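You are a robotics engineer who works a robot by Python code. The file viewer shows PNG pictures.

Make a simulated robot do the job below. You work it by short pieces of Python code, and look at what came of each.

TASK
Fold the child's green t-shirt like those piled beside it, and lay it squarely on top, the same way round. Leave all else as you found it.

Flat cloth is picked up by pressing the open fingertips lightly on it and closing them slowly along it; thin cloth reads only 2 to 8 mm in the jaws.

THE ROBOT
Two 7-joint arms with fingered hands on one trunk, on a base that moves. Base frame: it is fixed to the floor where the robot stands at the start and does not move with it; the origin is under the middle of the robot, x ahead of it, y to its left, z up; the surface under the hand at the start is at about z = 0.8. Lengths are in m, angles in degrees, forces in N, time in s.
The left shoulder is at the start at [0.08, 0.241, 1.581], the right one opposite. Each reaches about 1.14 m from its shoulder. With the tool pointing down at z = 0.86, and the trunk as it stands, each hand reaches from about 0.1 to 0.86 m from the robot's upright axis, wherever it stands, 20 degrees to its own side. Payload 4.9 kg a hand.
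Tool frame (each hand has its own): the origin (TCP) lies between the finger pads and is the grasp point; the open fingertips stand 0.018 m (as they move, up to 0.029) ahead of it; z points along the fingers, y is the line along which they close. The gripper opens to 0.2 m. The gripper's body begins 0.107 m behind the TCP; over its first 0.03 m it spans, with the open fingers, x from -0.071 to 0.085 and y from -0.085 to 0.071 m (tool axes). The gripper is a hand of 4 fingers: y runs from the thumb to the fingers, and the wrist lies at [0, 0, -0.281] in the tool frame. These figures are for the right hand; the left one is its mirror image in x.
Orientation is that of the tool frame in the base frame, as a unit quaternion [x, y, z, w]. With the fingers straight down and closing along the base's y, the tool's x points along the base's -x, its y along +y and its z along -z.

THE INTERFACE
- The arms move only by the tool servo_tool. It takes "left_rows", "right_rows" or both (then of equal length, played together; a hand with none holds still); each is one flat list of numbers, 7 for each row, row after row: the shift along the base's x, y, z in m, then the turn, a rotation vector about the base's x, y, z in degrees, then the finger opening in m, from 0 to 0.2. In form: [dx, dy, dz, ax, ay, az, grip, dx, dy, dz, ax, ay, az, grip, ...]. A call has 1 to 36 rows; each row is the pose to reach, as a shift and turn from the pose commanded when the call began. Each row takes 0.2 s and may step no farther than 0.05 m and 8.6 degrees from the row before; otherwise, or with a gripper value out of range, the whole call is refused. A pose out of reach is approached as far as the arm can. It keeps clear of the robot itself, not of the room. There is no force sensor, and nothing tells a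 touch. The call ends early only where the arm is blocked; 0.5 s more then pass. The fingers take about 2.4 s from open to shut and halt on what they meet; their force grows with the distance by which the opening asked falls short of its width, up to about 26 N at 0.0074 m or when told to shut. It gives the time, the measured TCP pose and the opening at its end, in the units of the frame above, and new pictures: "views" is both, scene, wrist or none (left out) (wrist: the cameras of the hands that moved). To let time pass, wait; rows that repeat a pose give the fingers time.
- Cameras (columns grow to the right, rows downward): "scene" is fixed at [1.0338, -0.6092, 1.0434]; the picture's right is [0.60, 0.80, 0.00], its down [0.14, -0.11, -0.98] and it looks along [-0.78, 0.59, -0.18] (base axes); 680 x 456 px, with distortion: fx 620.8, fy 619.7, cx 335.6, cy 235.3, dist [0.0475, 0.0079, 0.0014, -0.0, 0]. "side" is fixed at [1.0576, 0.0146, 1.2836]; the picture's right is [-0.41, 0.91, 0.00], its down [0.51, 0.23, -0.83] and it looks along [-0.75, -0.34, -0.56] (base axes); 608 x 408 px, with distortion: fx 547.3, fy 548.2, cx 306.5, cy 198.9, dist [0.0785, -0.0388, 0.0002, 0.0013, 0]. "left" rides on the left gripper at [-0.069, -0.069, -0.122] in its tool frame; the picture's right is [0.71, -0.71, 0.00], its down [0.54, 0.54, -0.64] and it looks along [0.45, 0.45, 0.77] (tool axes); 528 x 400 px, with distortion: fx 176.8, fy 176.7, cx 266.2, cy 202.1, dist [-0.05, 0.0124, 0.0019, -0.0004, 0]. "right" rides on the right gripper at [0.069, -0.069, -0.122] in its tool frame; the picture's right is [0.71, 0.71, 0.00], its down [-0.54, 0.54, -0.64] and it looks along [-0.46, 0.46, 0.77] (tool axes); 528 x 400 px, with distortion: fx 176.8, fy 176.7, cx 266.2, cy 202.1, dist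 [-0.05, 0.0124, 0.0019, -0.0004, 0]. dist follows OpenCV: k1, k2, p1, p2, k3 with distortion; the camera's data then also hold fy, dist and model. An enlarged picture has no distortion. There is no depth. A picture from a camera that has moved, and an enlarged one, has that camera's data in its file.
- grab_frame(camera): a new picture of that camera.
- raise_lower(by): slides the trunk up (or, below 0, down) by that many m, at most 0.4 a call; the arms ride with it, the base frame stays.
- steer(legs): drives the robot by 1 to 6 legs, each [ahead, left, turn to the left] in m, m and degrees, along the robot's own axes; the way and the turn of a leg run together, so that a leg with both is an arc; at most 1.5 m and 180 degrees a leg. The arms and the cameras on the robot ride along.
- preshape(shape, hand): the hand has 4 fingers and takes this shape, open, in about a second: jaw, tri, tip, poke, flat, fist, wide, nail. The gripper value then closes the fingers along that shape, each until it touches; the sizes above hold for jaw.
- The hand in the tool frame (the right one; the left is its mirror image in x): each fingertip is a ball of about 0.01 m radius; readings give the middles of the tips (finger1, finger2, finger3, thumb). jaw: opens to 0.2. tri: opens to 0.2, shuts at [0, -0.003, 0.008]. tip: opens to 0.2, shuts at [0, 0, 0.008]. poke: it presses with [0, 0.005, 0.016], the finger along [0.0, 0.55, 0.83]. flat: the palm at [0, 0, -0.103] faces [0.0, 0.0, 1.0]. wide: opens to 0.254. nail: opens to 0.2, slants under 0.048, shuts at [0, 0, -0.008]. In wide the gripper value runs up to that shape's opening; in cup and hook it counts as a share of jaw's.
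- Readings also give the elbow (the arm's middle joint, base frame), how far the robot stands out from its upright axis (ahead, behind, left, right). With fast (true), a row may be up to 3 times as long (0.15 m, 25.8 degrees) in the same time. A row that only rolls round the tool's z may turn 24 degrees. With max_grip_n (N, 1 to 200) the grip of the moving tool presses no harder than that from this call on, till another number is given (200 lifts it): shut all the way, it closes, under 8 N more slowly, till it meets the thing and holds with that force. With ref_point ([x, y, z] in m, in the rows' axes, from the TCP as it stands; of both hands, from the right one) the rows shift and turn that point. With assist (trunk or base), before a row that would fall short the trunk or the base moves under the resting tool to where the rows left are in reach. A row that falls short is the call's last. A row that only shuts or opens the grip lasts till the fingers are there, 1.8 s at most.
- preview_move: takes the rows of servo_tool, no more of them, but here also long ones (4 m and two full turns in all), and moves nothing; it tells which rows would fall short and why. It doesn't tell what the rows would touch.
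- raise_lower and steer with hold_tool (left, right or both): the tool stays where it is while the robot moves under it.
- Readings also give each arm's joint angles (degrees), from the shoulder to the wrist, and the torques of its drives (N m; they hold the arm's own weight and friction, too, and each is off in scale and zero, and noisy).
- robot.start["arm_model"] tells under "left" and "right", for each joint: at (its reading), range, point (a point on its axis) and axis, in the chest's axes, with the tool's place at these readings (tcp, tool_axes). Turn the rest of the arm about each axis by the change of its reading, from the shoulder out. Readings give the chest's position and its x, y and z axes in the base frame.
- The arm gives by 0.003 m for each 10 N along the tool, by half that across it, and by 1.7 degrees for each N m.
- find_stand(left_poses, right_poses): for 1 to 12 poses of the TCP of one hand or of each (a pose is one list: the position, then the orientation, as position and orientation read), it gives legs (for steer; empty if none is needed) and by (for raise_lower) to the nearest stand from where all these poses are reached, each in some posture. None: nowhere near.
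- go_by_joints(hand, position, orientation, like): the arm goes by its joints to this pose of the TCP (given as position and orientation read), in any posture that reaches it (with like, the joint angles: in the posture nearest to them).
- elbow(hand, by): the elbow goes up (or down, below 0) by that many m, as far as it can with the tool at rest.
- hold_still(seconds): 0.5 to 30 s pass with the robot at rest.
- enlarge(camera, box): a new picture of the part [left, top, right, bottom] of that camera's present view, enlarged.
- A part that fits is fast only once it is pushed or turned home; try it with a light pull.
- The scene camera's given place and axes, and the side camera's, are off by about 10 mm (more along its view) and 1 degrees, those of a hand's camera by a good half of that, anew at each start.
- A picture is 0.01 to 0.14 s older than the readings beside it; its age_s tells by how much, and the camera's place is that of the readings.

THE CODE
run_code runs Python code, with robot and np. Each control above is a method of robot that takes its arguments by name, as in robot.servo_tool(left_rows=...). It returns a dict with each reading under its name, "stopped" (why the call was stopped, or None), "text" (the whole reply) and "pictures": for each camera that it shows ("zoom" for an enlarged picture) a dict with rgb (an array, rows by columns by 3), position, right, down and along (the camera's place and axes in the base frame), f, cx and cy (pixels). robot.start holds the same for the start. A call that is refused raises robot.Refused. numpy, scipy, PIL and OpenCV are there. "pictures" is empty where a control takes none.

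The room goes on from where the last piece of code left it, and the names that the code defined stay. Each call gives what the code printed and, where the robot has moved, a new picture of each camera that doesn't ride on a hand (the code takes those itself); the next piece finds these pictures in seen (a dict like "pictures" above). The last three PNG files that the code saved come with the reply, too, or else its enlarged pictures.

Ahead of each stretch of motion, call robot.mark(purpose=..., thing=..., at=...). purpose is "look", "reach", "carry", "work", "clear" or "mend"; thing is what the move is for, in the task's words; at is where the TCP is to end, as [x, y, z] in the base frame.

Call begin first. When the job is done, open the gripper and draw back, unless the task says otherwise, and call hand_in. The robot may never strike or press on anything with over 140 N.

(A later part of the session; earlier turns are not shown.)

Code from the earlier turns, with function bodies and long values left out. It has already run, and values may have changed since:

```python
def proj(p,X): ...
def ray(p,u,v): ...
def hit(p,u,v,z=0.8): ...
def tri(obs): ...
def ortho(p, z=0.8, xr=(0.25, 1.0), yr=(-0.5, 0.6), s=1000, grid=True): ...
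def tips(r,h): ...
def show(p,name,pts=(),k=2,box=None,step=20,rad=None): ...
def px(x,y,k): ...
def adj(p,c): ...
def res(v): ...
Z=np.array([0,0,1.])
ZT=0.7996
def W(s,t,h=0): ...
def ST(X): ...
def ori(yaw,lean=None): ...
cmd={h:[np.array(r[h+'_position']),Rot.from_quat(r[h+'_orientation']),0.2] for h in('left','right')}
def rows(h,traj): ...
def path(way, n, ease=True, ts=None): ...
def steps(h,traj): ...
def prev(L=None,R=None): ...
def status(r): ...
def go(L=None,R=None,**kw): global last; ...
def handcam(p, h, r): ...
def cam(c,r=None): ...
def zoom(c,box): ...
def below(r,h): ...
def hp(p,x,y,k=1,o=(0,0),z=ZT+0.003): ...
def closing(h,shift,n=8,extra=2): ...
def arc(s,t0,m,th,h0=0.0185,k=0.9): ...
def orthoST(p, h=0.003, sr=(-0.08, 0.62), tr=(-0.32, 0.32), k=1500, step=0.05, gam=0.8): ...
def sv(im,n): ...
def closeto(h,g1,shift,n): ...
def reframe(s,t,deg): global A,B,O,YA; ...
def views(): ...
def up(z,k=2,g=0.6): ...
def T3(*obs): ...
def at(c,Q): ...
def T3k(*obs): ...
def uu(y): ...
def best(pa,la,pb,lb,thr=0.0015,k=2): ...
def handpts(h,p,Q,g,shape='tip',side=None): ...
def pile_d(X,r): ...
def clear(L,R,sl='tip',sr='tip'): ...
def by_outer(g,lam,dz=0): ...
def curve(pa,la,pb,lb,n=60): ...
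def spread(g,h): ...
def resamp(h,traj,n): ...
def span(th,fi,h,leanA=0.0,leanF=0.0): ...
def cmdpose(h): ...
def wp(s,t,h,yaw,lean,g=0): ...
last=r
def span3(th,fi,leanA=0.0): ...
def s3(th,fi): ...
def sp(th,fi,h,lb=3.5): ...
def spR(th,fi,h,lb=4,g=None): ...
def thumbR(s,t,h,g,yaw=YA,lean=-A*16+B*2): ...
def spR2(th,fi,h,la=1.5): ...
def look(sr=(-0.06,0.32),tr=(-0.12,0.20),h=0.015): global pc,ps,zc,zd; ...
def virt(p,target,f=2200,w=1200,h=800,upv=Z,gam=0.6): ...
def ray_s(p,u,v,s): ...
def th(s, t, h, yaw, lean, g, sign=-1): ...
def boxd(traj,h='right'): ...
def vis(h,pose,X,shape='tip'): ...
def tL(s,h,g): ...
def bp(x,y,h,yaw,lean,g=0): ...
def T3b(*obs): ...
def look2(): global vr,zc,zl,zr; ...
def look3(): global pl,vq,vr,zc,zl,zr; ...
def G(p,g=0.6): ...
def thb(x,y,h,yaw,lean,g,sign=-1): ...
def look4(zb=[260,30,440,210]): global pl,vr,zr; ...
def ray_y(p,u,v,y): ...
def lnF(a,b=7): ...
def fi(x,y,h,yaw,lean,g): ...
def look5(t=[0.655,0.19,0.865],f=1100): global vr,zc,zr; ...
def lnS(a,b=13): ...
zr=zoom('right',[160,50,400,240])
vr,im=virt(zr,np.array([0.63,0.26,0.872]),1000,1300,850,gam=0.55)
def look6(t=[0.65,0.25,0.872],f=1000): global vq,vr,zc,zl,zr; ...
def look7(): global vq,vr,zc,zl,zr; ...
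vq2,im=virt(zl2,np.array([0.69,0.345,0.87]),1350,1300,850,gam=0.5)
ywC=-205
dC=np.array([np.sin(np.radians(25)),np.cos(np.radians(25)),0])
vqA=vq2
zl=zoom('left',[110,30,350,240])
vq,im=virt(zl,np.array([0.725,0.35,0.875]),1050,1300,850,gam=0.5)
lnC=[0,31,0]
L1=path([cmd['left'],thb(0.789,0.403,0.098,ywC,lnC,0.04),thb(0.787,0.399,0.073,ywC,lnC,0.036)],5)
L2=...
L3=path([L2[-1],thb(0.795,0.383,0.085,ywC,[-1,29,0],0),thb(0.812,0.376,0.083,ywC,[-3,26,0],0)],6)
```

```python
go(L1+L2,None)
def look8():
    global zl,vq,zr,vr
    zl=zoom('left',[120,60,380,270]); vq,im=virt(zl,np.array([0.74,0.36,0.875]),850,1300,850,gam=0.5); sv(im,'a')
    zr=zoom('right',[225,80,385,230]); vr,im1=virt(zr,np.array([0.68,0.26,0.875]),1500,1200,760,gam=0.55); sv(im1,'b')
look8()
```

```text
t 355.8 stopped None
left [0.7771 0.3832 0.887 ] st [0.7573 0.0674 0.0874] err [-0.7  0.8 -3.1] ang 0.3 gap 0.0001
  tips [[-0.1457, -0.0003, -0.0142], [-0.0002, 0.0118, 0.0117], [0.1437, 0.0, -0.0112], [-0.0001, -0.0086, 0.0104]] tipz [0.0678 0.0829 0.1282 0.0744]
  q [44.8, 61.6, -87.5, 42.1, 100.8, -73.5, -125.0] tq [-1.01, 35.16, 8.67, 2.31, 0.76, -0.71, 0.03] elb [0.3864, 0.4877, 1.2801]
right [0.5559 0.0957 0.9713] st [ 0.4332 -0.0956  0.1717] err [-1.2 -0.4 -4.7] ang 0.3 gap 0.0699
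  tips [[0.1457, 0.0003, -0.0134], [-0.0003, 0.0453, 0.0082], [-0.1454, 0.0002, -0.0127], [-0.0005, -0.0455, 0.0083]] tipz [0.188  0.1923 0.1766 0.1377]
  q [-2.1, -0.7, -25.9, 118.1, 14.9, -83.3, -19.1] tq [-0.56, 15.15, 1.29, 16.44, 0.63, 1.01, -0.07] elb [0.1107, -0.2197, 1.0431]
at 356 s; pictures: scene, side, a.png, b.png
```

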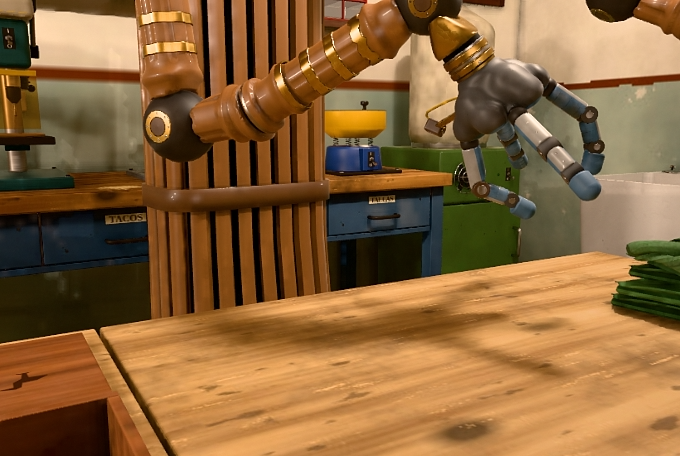

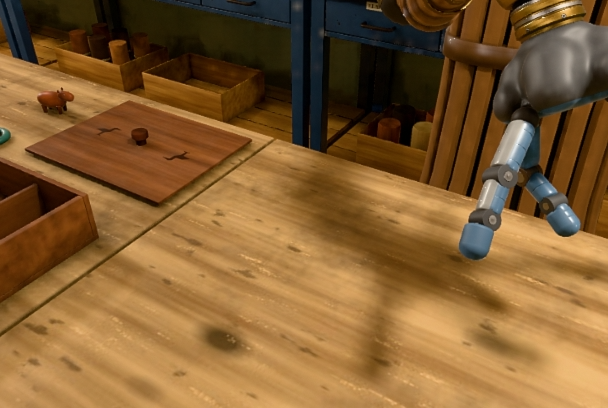

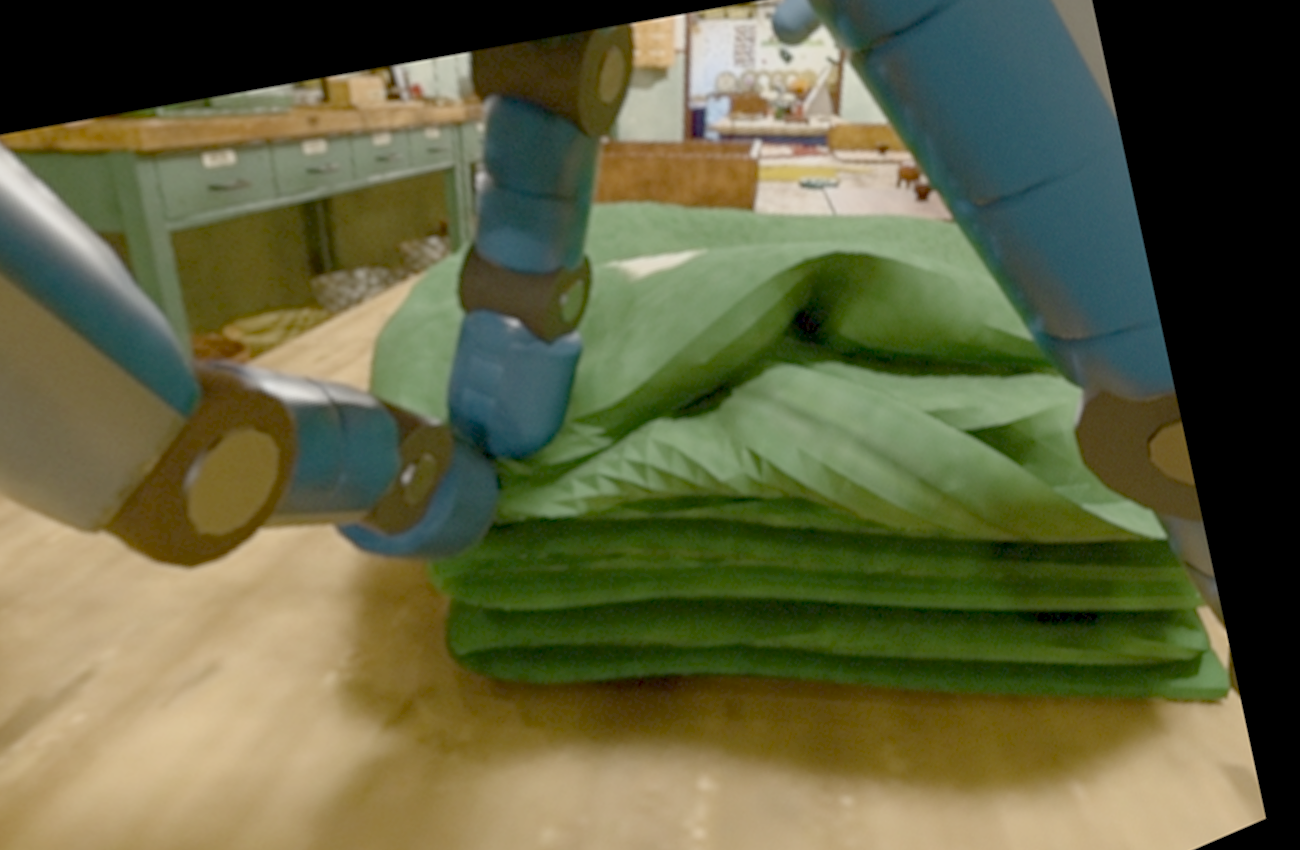

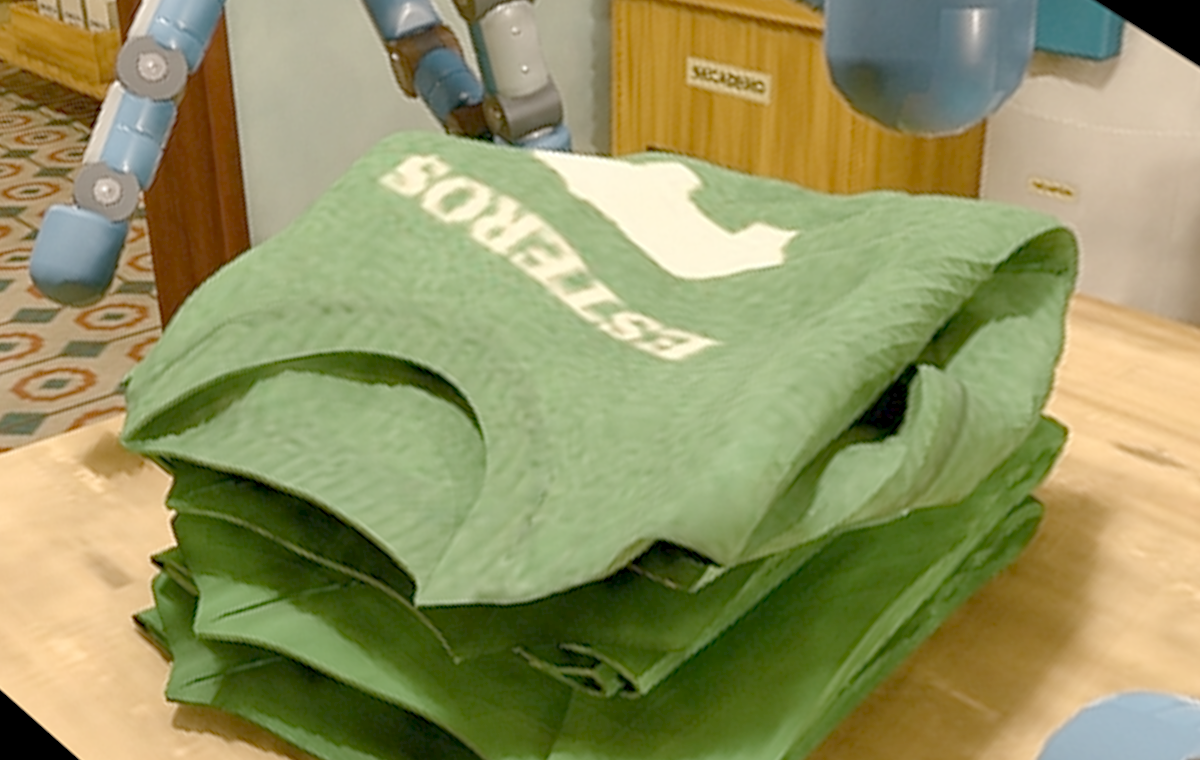

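```python
go(L3,None)
look8()
zc=zoom('scene',[590,220,680,320]); sv(up(zc,1.6,0.6),'c')
```

```text
t 357.9 stopped None
left [0.8068 0.3718 0.8882] st [0.7517 0.0987 0.0886] err [-0.5  0.5 -5.3] ang 0.4 gap 0.0001
  tips [[-0.1163, -0.0002, 0.0055], [-0.0003, 0.0077, 0.012], [0.1289, 0.0008, 0.0001], [-0.0011, -0.0102, 0.01]] tipz [0.0568 0.0807 0.1186 0.0755]
  q [43.0, 62.7, -88.1, 44.0, 96.8, -69.3, -120.6] tq [-1.23, 35.87, 9.67, 2.54, 0.82, -0.47, 0.01] elb [0.397, 0.4823, 1.2875]
right [0.556  0.0959 0.9713] st [ 0.4335 -0.0955  0.1717] err [-1.1 -0.2 -4.7] ang 0.3 gap 0.0699
  tips [[0.1457, 0.0003, -0.0134], [-0.0003, 0.0453, 0.0082], [-0.1454, 0.0002, -0.0127], [-0.0005, -0.0455, 0.0083]] tipz [0.188  0.1923 0.1766 0.1377]
  q [-2.2, -0.7, -25.9, 118.1, 14.9, -83.4, -19.1] tq [0.01, 15.07, 1.4, 16.92, 0.66, 0.97, -0.06] elb [0.1107, -0.2197, 1.0431]
at 359 s; pictures: scene, side, a.png, b.png, c.png
```

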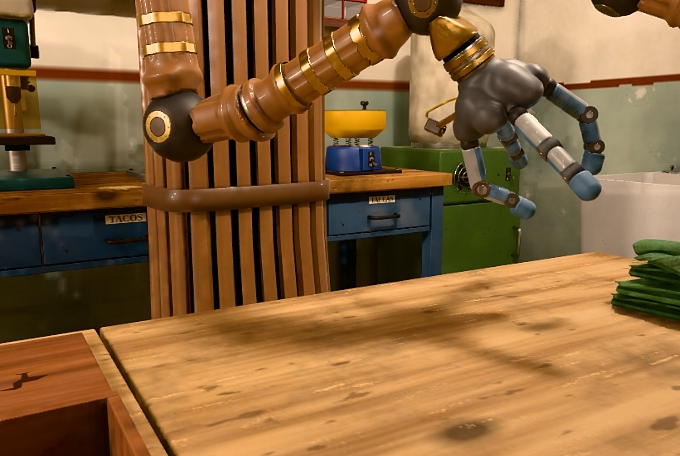

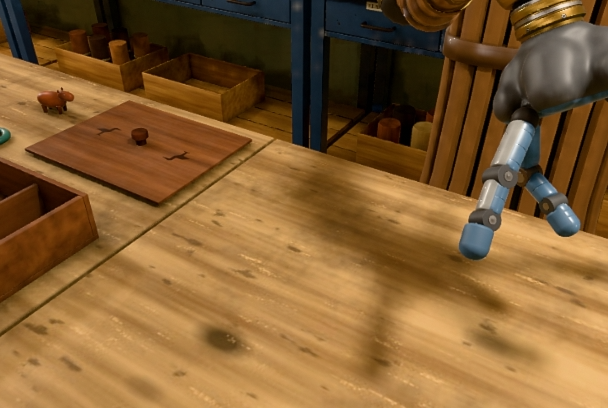

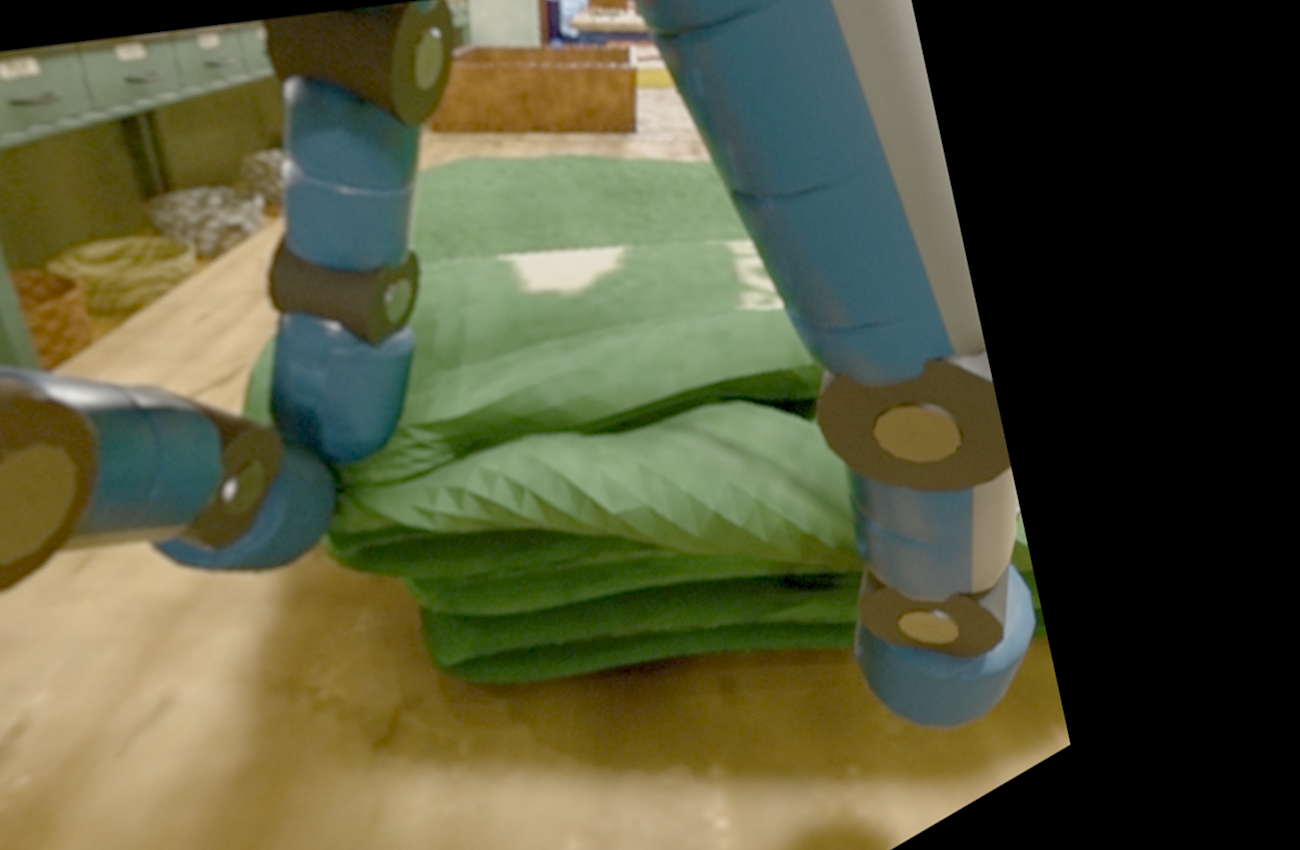

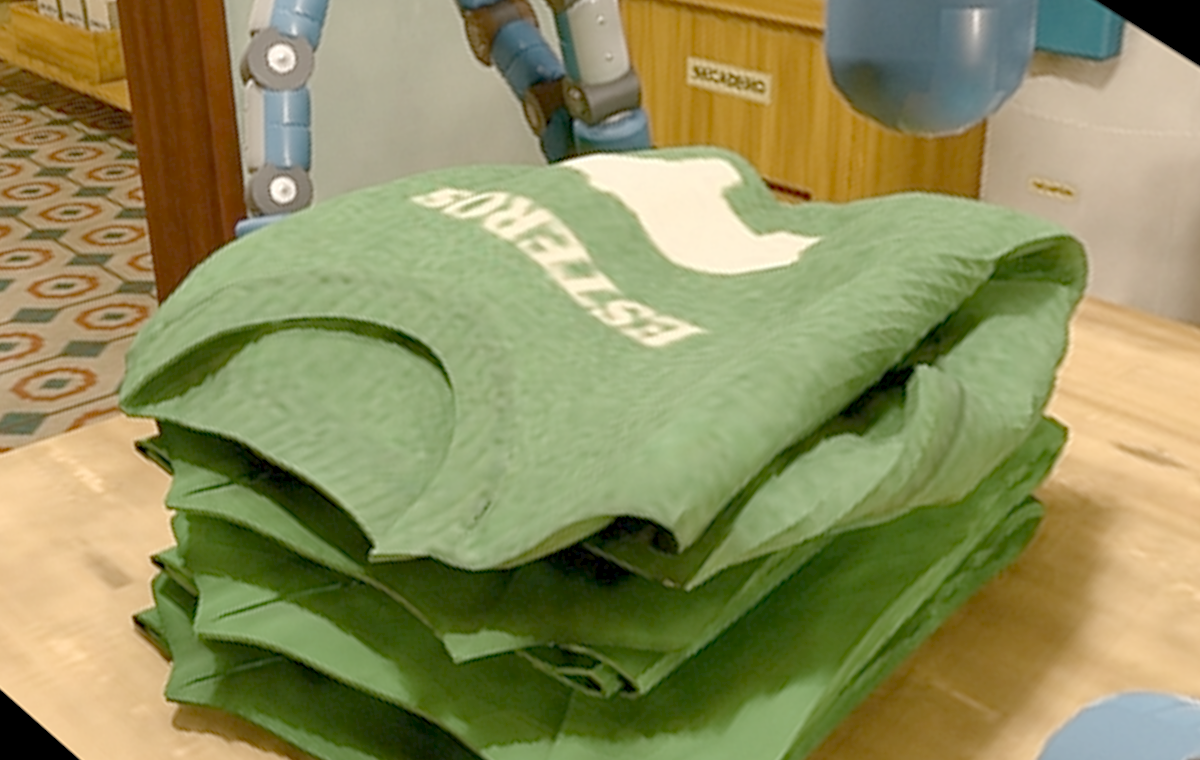

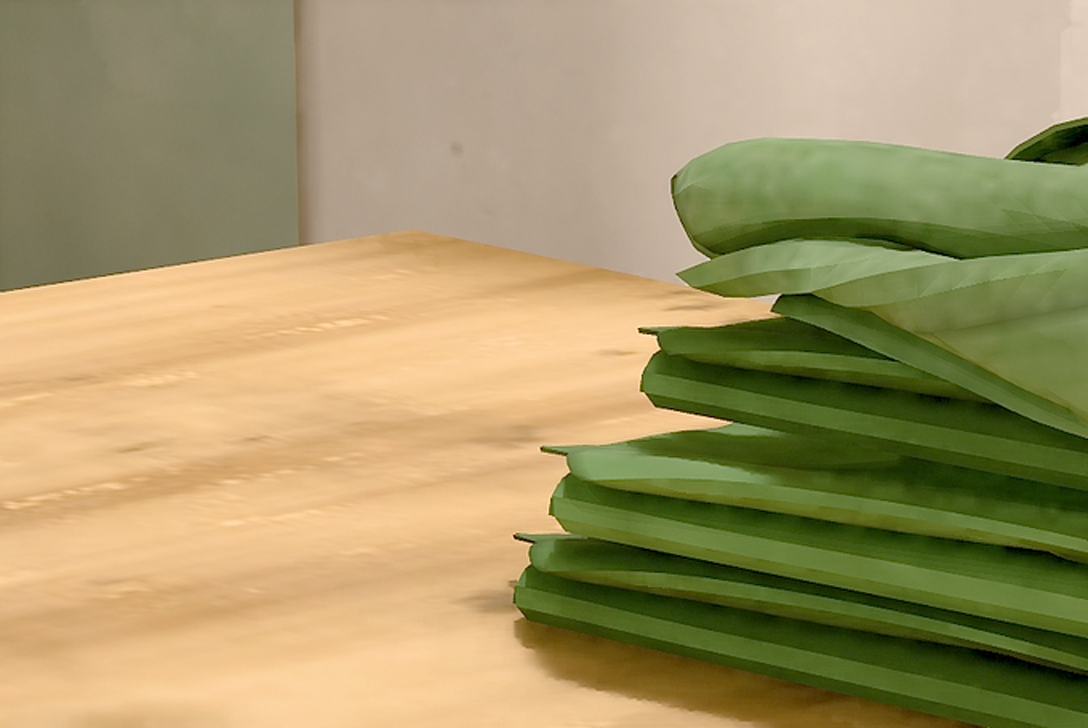

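```python
p,Q,g=cmd['left']; yL=Q.apply([0,1,0])
p0=p+np.array([-0.003,0.001,0])
L4=[(p0,Q,0.008),(p0+Z*0.002,Q,0.018),(p0+Z*0.007,Q,0.028),(p0+Z*0.018+dC*0.003,Q,0.036)]
endL=bp(0.715,0.40,0.20,-170,[-4,20,0],0.07)
L4+=path([L4[-1],(p0+Z*0.055+np.array([-0.012,0.01,0]),Q,0.048),endL],9)
print(steps('left',L4)); o=clear(L4,None)
robot.mark(purpose='clear',thing="green t-shirt",at=[float(x) for x in endL[0]])
go(L4,None)
def look9():
    global zr,vr,zc,zl,vq
    zr=zoom('right',[225,80,385,230]); vr,im1=virt(zr,np.array([0.68,0.26,0.87]),1550,1200,760,gam=0.55)
    zl=zoom('left',[130,15,340,225]); vq,im2=virt(zl,np.array([0.70,0.30,0.87]),1250,1200,850,gam=0.5); sv(im1,'a'); sv(im2,'b')
    sv(ortho(G(zl),0.88,(0.54,0.86),(0.12,0.44),2500),'c')
look9()
```

```text
(np.float64(0.0215), np.float64(5.8))
hands [267, 264, 261, 262, 258, 254, 251, 247, 243, 240, 232, 220, 212]
pile [23, 26, 32, 44, 59, 74, 87, 102, 115, 120, 120, 120, 120]
lowL [58, 60, 65, 76, 95, 114, 129, 142, 153, 161, 167, 169, 170]
lowR [129, 129, 129, 129, 129, 129, 129, 129, 129, 129, 129, 129, 129]
t 361.8 stopped None
left [0.7144 0.4025 1.0024] st [0.7644 0.0022 0.2028] err [-0.1 -0.2 -4.7] ang 0.1 gap 0.0717
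  tips [[-0.1461, -0.0002, -0.0139], [0.0003, 0.0438, 0.0085], [0.1464, -0.0003, -0.0132], [0.0009, -0.0442, 0.008]] tipz [0.2147 0.2101 0.2161 0.1799]
  q [64.7, 71.5, -97.0, 83.2, 90.2, -70.9, -63.4] tq [-1.35, 31.31, 14.56, 2.0, 0.73, -0.46, 0.02] elb [0.2974, 0.6065, 1.3426]
right [0.556  0.0958 0.9713] st [ 0.4334 -0.0955  0.1717] err [-1.1 -0.3 -4.7] ang 0.3 gap 0.0699
  tips [[0.1457, 0.0003, -0.0134], [-0.0003, 0.0453, 0.0082], [-0.1454, 0.0002, -0.0127], [-0.0005, -0.0455, 0.0083]] tipz [0.188  0.1923 0.1766 0.1377]
  q [-2.1, -0.6, -25.8, 118.1, 15.0, -83.4, -19.2] tq [-0.67, 15.38, 1.63, 15.97, 0.49, 1.1, 0.0] elb [0.1129, -0.2219, 1.0427]
at 362 s; pictures: scene, side, a.png, b.png, c.png
```

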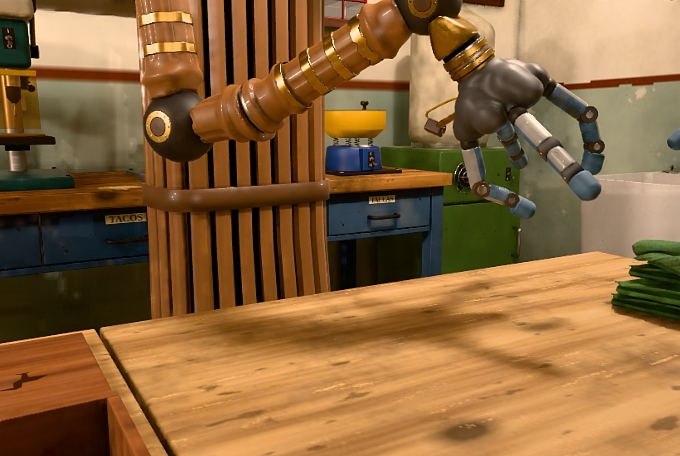

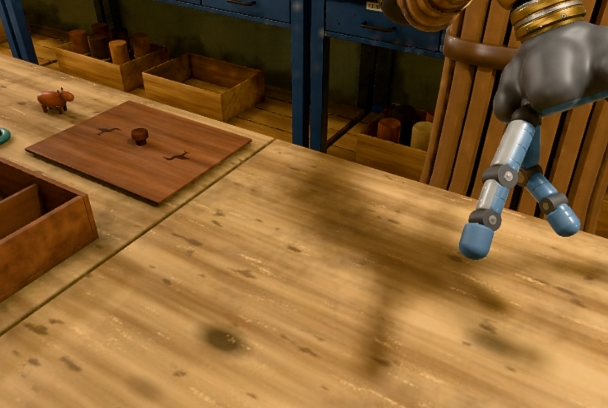

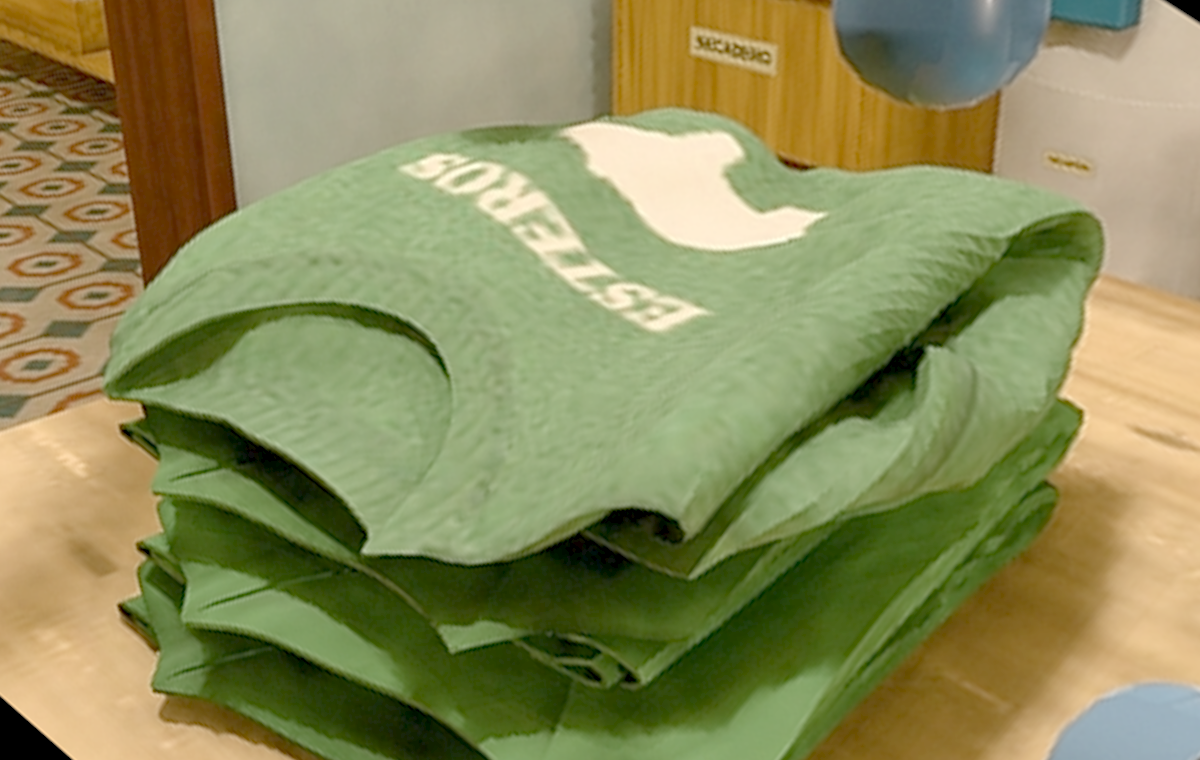

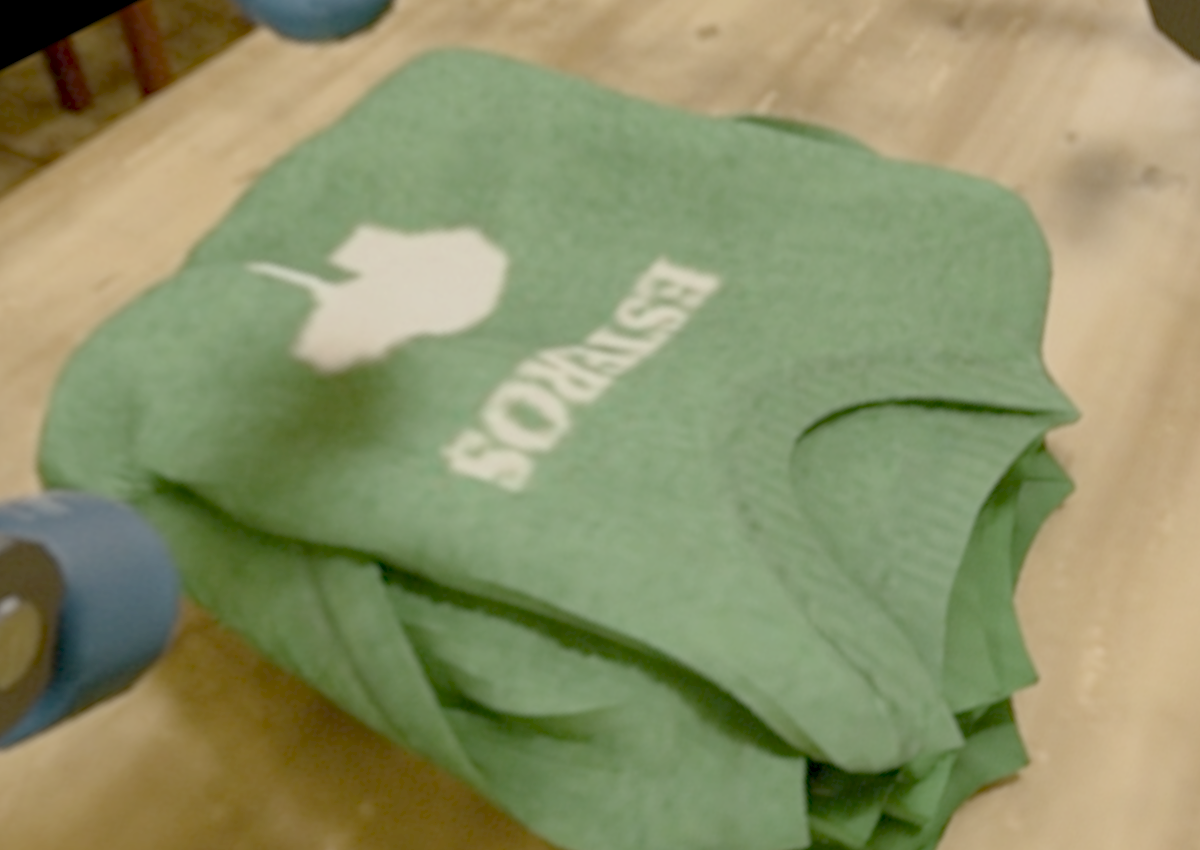

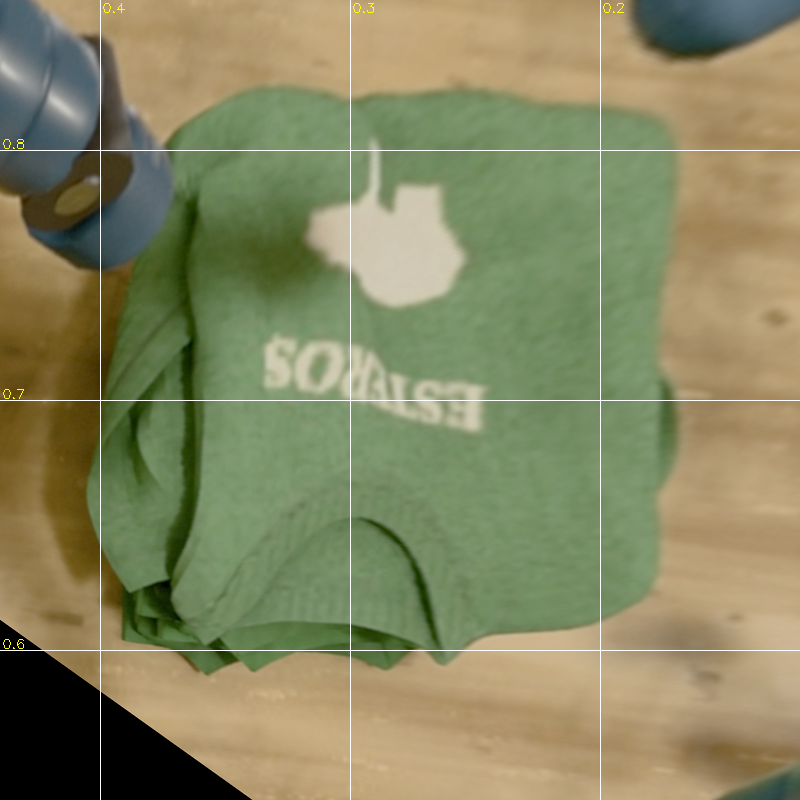

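```python
for nm,o in dict(neckR=((vr,362,553,1),(vq,1080,415,1)),neckL=((vr,104,393,1),(vq,962,746,1)),S=((vr,400,168,1),(vq,520,490,1)),E=((vr,662,333,1),(vq,721,278,1)),
   shR=((vr,690,538,1),(vq,1020,200,1)),bear=((vr,825,213,1),(vq,360,226,1)),bearL=((vr,560,130,1),(vq,330,373,1)),bearF=((vr,725,135,1),(vq,247,265,1)),collar=((vr,330,303,1),(vq,795,470,1)),
   pileNL=((vr,153,492,1),(vq,1038,683,1)),p2NL=((vr,183,624,1),(vq,1074,485,1)),p3NL=((vr,153,690,1),(vq,1028,765,1)),bulgeR=((vr,930,345,1),(vq,750,118,1))).items():
    print(nm,T3b(*o))
zl2=zoom('left',[170,0,345,215]); vq2,im=virt(zl2,np.array([0.69,0.37,0.87]),1500,1300,850,gam=0.5); sv(im,'a'); print(zl2['position'])
vr3,im=virt(zr,np.array([0.66,0.33,0.89]),2600,1200,700,gam=0.55); sv(im,'b')
```

```text
neckR (array([0.5929, 0.2485, 0.0678]), [0.0002, 0.0002])
neckL (array([0.6018, 0.3502, 0.0676]), [0.0006, 0.0006])
S (array([0.6981, 0.3476, 0.0999]), [0.0012, 0.0012])
E (array([0.688 , 0.2487, 0.0823]), [0.0011, 0.0011])
shR (array([0.6209, 0.188 , 0.0828]), [0.0009, 0.0009])
bear (array([0.7856, 0.2656, 0.082 ]), [0.001, 0.001])
bearL (array([0.7497, 0.3346, 0.1015]), [0.001, 0.001])
bearF (array([0.7916, 0.3055, 0.0962]), [0.0007, 0.0007])
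collar (array([0.6471, 0.314 , 0.0882]), [0.0028, 0.0028])
pileNL (array([0.5903, 0.32  , 0.0557]), [0.0025, 0.0025])
p2NL (array([0.5785, 0.2693, 0.0566]), [0.0126, 0.0126])
p3NL (array([0.581 , 0.3128, 0.0105]), [0.0004, 0.0004])
bulgeR (array([0.7014, 0.1868, 0.0915]), [0.0022, 0.0022])
[0.61915579 0.49267029 1.08998121]
at 362 s; pictures: a.png, b.png
```

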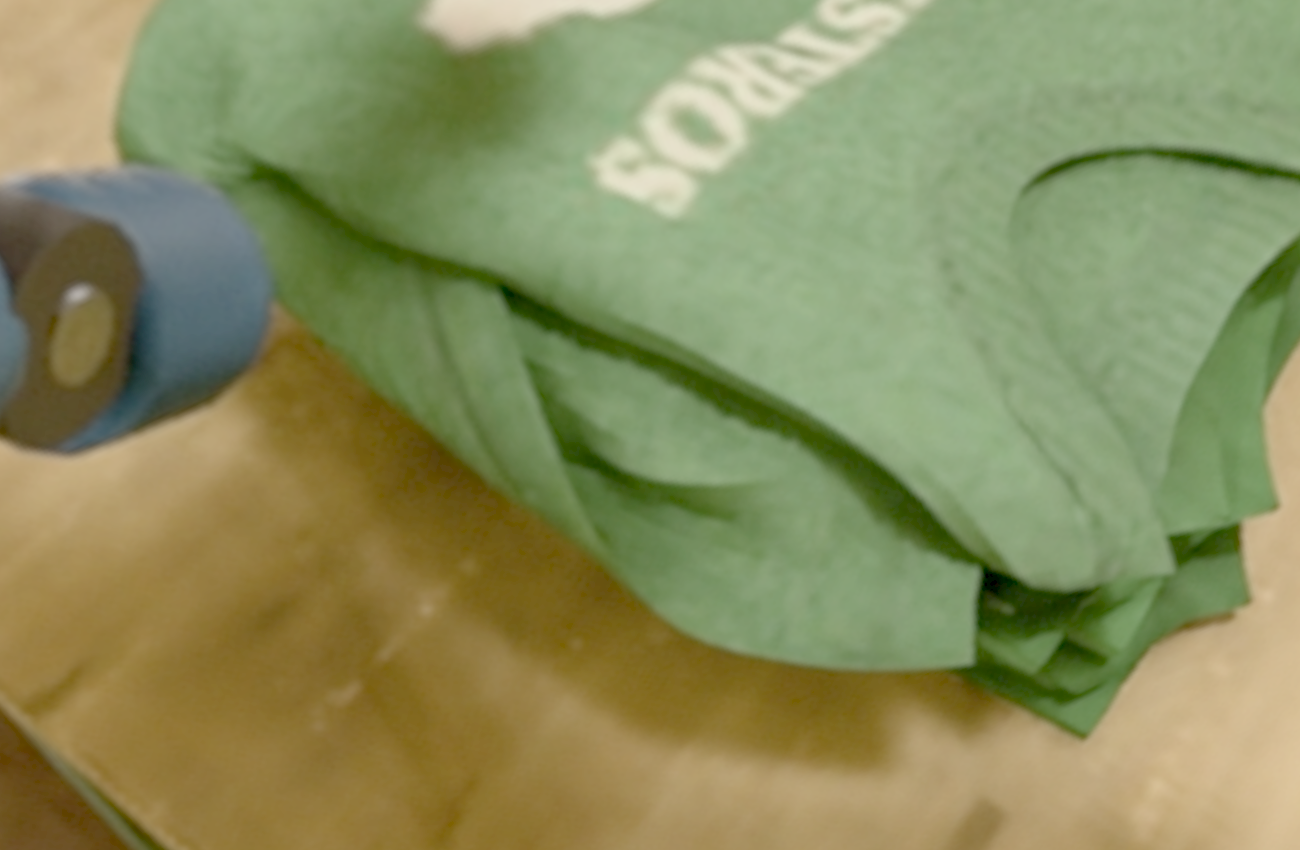

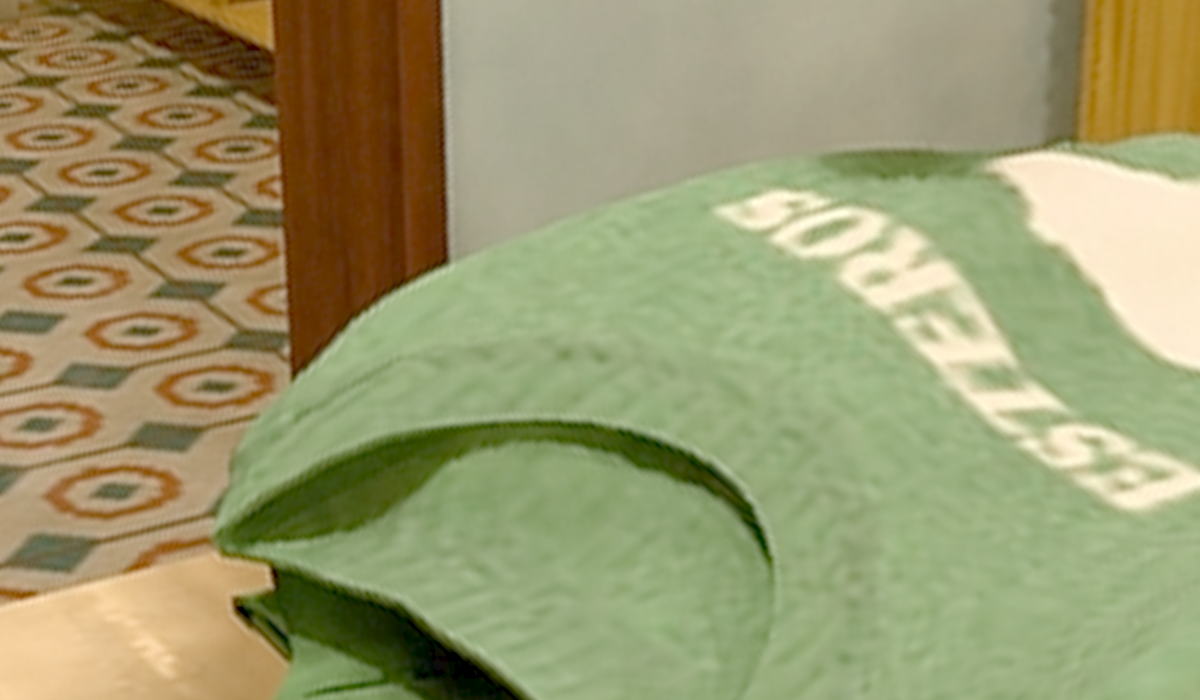

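```python
ywT=-180; lnT=[-5,43,0]
w=[cmd['left'],thb(0.684,0.44,0.12,-177,[-5,36,0],0.07),thb(0.678,0.428,0.072,ywT,lnT,0.07),thb(0.678,0.412,0.0625,ywT,lnT,0.07)]
L1=path(w,10)
L2=path([L1[-1],thb(0.678,0.397,0.063,ywT,lnT,0.07),thb(0.678,0.384,0.069,ywT,lnT,0.07),thb(0.678,0.37,0.077,ywT,lnT,0.07),thb(0.678,0.356,0.080,ywT,lnT,0.07)],8)
print(steps('left',L1+L2)); o=clear(L1+L2,None); prev(L1+L2,None)
robot.mark(purpose='mend',thing="green t-shirt (left side fold of the under half)",at=[float(x) for x in L2[-1][0]])
go(L1,None)
print(tips(last,'left')-[0,0,ZT])
def look10(t=[0.69,0.36,0.865]):
    global zl,vq,zr,vr
    zl=zoom('left',[150,40,400,260]); vq,im=virt(zl,np.array(t),950,1300,850,gam=0.5); sv(im,'a')
    zr=zoom('right',[225,80,385,230]); vr,im1=virt(zr,np.array([0.68,0.26,0.87]),1550,1200,760,gam=0.55); sv(im1,'b')
look10()
```

```text
(np.float64(0.0203), np.float64(3.5))
hands [212, 213, 213, 214, 217, 220, 223, 226, 223, 214, 210, 203, 196, 187, 180, 172, 166, 161]
pile [120, 120, 120, 113, 102, 90, 77, 65, 56, 44, 39, 32, 25, 18, 14, 11, 9, 9]
lowL [166, 159, 149, 135, 120, 104, 82, 63, 53, 49, 49, 49, 51, 55, 60, 64, 65, 66]
lowR [129, 129, 129, 129, 129, 129, 129, 129, 129, 129, 129, 129, 129, 129, 129, 129, 129, 129]
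every row is in reach
left fingertips at the last pose, as now bent (base frame): [[0.529, 0.334, 0.911], [0.674, 0.291, 0.936], [0.82, 0.342, 0.933], [0.677, 0.356, 0.876]]
t 364.8 stopped None
left [0.6752 0.3866 0.8945] st [ 0.7414 -0.0333  0.0949] err [-0.8  2.1 -4.1] ang 0.2 gap 0.0718
  tips [[-0.1461, -0.0002, -0.0139], [0.0, 0.0448, 0.0083], [0.1464, -0.0003, -0.0132], [0.0009, -0.0442, 0.008]] tipz [0.0937 0.1193 0.1156 0.0591]
  q [67.8, 55.3, -92.8, 66.4, 103.3, -71.8, -99.9] tq [-1.52, 29.77, 11.79, 4.17, 1.48, -0.84, 0.08] elb [0.2563, 0.5642, 1.2301]
right [0.5561 0.0958 0.9713] st [ 0.4334 -0.0954  0.1717] err [-1.  -0.3 -4.7] ang 0.3 gap 0.0699
  tips [[0.1457, 0.0003, -0.0134], [-0.0003, 0.0453, 0.0082], [-0.1454, 0.0002, -0.0127], [-0.0005, -0.0455, 0.0083]] tipz [0.188  0.1923 0.1766 0.1377]
  q [-2.1, -0.6, -25.8, 118.1, 15.0, -83.4, -19.1] tq [0.14, 14.85, 1.47, 16.98, 0.63, 1.01, -0.05] elb [0.1129, -0.2219, 1.0427]
[[0.52854831 0.39209427 0.09365277]
 [0.67439945 0.34814814 0.11932834]
 [0.8201209  0.39992119 0.11558258]
 [0.67810886 0.41354608 0.05906849]]
at 365 s; pictures: scene, side, a.png, b.png
```

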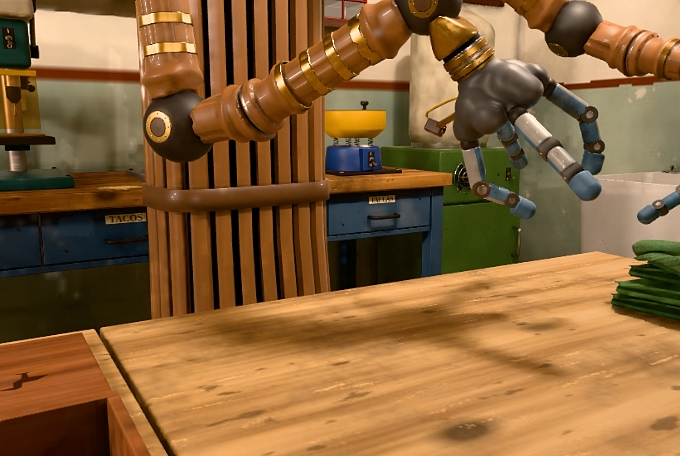

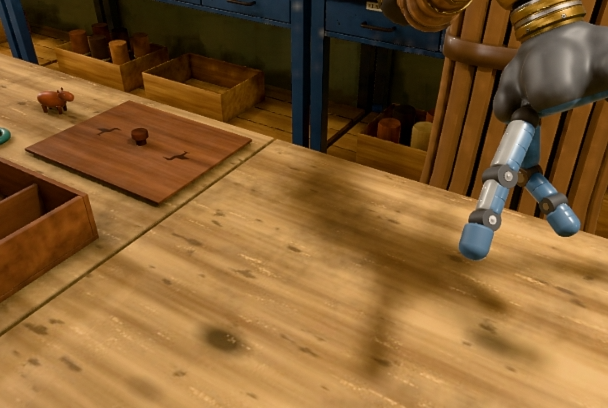

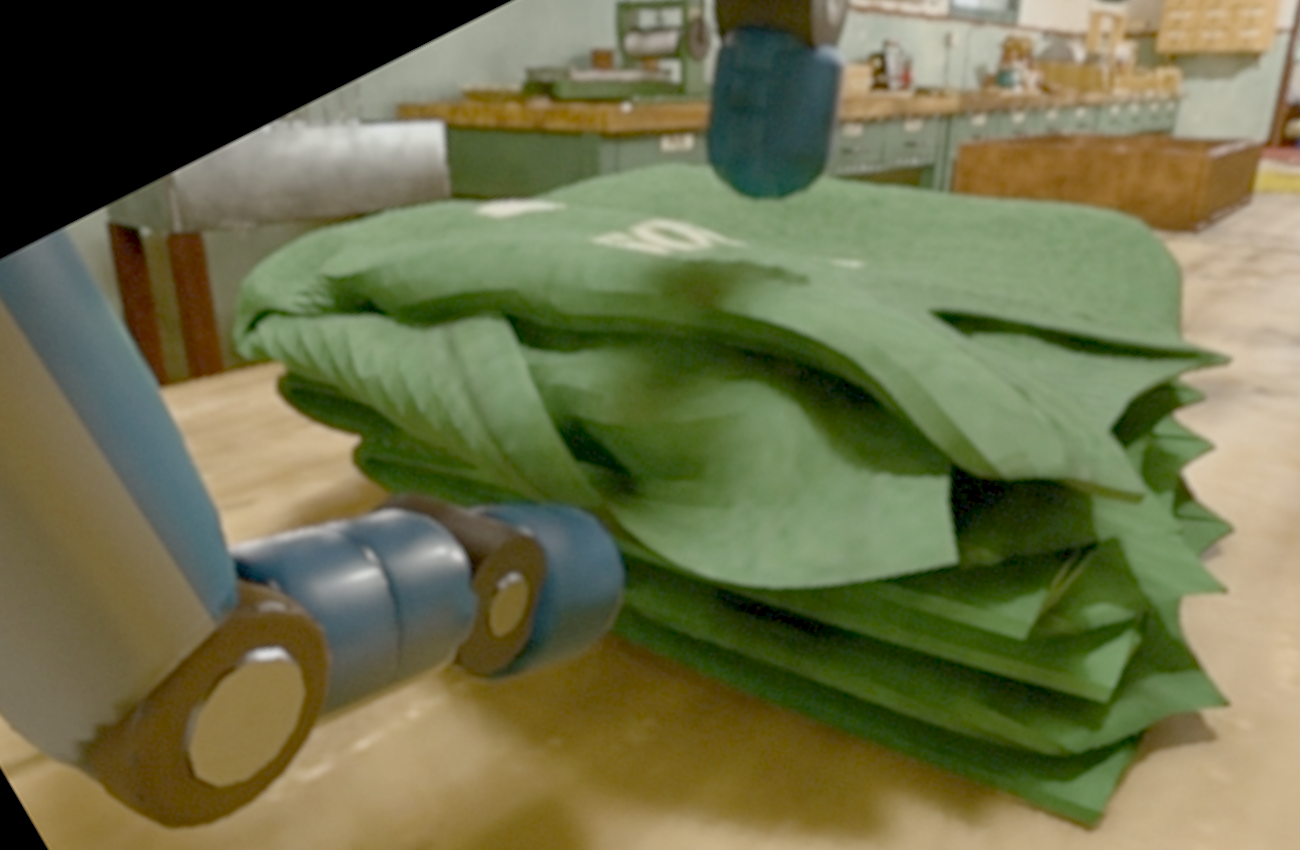

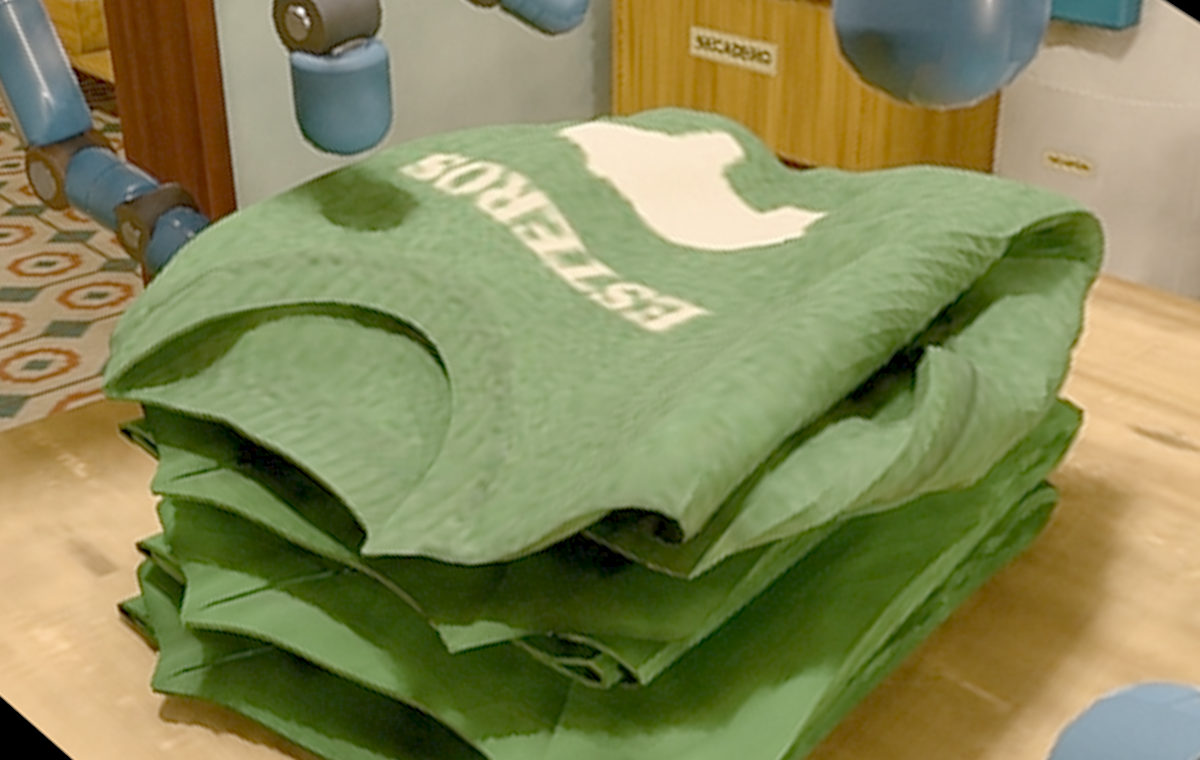

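```python
vqB=vq
for nm,o in dict(p1sh=((vqB,1026,636,1),(vq2,1040,672,1)),p2sh=((vqB,1108,700,1),(vq2,1100,665,1)),p3sh=((vqB,1094,824,1),(vq2,1085,737,1)),tubeEnd=((vqB,956,563,1),(vq2,973,665,1)),p1N=((vqB,1225,590,1),(vq2,1277,510,1)),p3N=((vqB,1227,704,1),(vq2,1250,603,1)),bulge=((vqB,680,570,1),(vq2,680,628,1))).items():
    print(nm,T3b(*o))
go(L2,None)
print(tips(last,'left')-[0,0,ZT])
look10()
```

```text
p1sh (array([0.613 , 0.3666, 0.0457]), [0.0001, 0.0001])
p2sh (array([0.6017, 0.35  , 0.0276]), [0.0015, 0.0015])
p3sh (array([0.5986, 0.3537, 0.0039]), [0.0001, 0.0001])
tubeEnd (array([0.6231, 0.3793, 0.062 ]), [0.0003, 0.0003])
p1N (array([0.5851, 0.3042, 0.0324]), [0.0, 0.0])
p3N (array([0.5806, 0.3134, 0.0119]), [0.0, 0.0])
bulge (array([0.6673, 0.3926, 0.054 ]), [0.0032, 0.0032])
t 367.4 stopped None
left [0.6766 0.3281 0.9126] st [ 0.6842 -0.0209  0.113 ] err [ 0.6 -0.4 -3.5] ang 0.2 gap 0.0712
  tips [[-0.1461, -0.0002, -0.0139], [0.0, 0.0448, 0.0083], [0.1464, -0.0003, -0.0132], [-0.0001, -0.0443, 0.0077]] tipz [0.1118 0.1374 0.1337 0.0772]
  q [68.1, 55.0, -94.6, 74.6, 100.9, -68.5, -92.0] tq [-0.9, 27.32, 12.43, 4.87, 1.39, -0.67, 0.0] elb [0.252, 0.5644, 1.2305]
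right [0.556  0.0958 0.9713] st [ 0.4334 -0.0955  0.1717] err [-1.1 -0.3 -4.7] ang 0.3 gap 0.0699
  tips [[0.1457, 0.0003, -0.0134], [-0.0003, 0.0453, 0.0082], [-0.1454, 0.0002, -0.0127], [-0.0005, -0.0455, 0.0083]] tipz [0.188  0.1923 0.1766 0.1377]
  q [-2.1, -0.6, -25.8, 118.0, 14.9, -83.3, -19.2] tq [-0.16, 14.72, 1.55, 16.9, 0.59, 1.03, -0.07] elb [0.1129, -0.2219, 1.0427]
[[0.52994831 0.33359427 0.11175277]
 [0.67579945 0.28964814 0.13742834]
 [0.8215209  0.34142119 0.13368258]
 [0.67849276 0.35529531 0.07724217]]
at 367 s; pictures: scene, side, a.png, b.png
```

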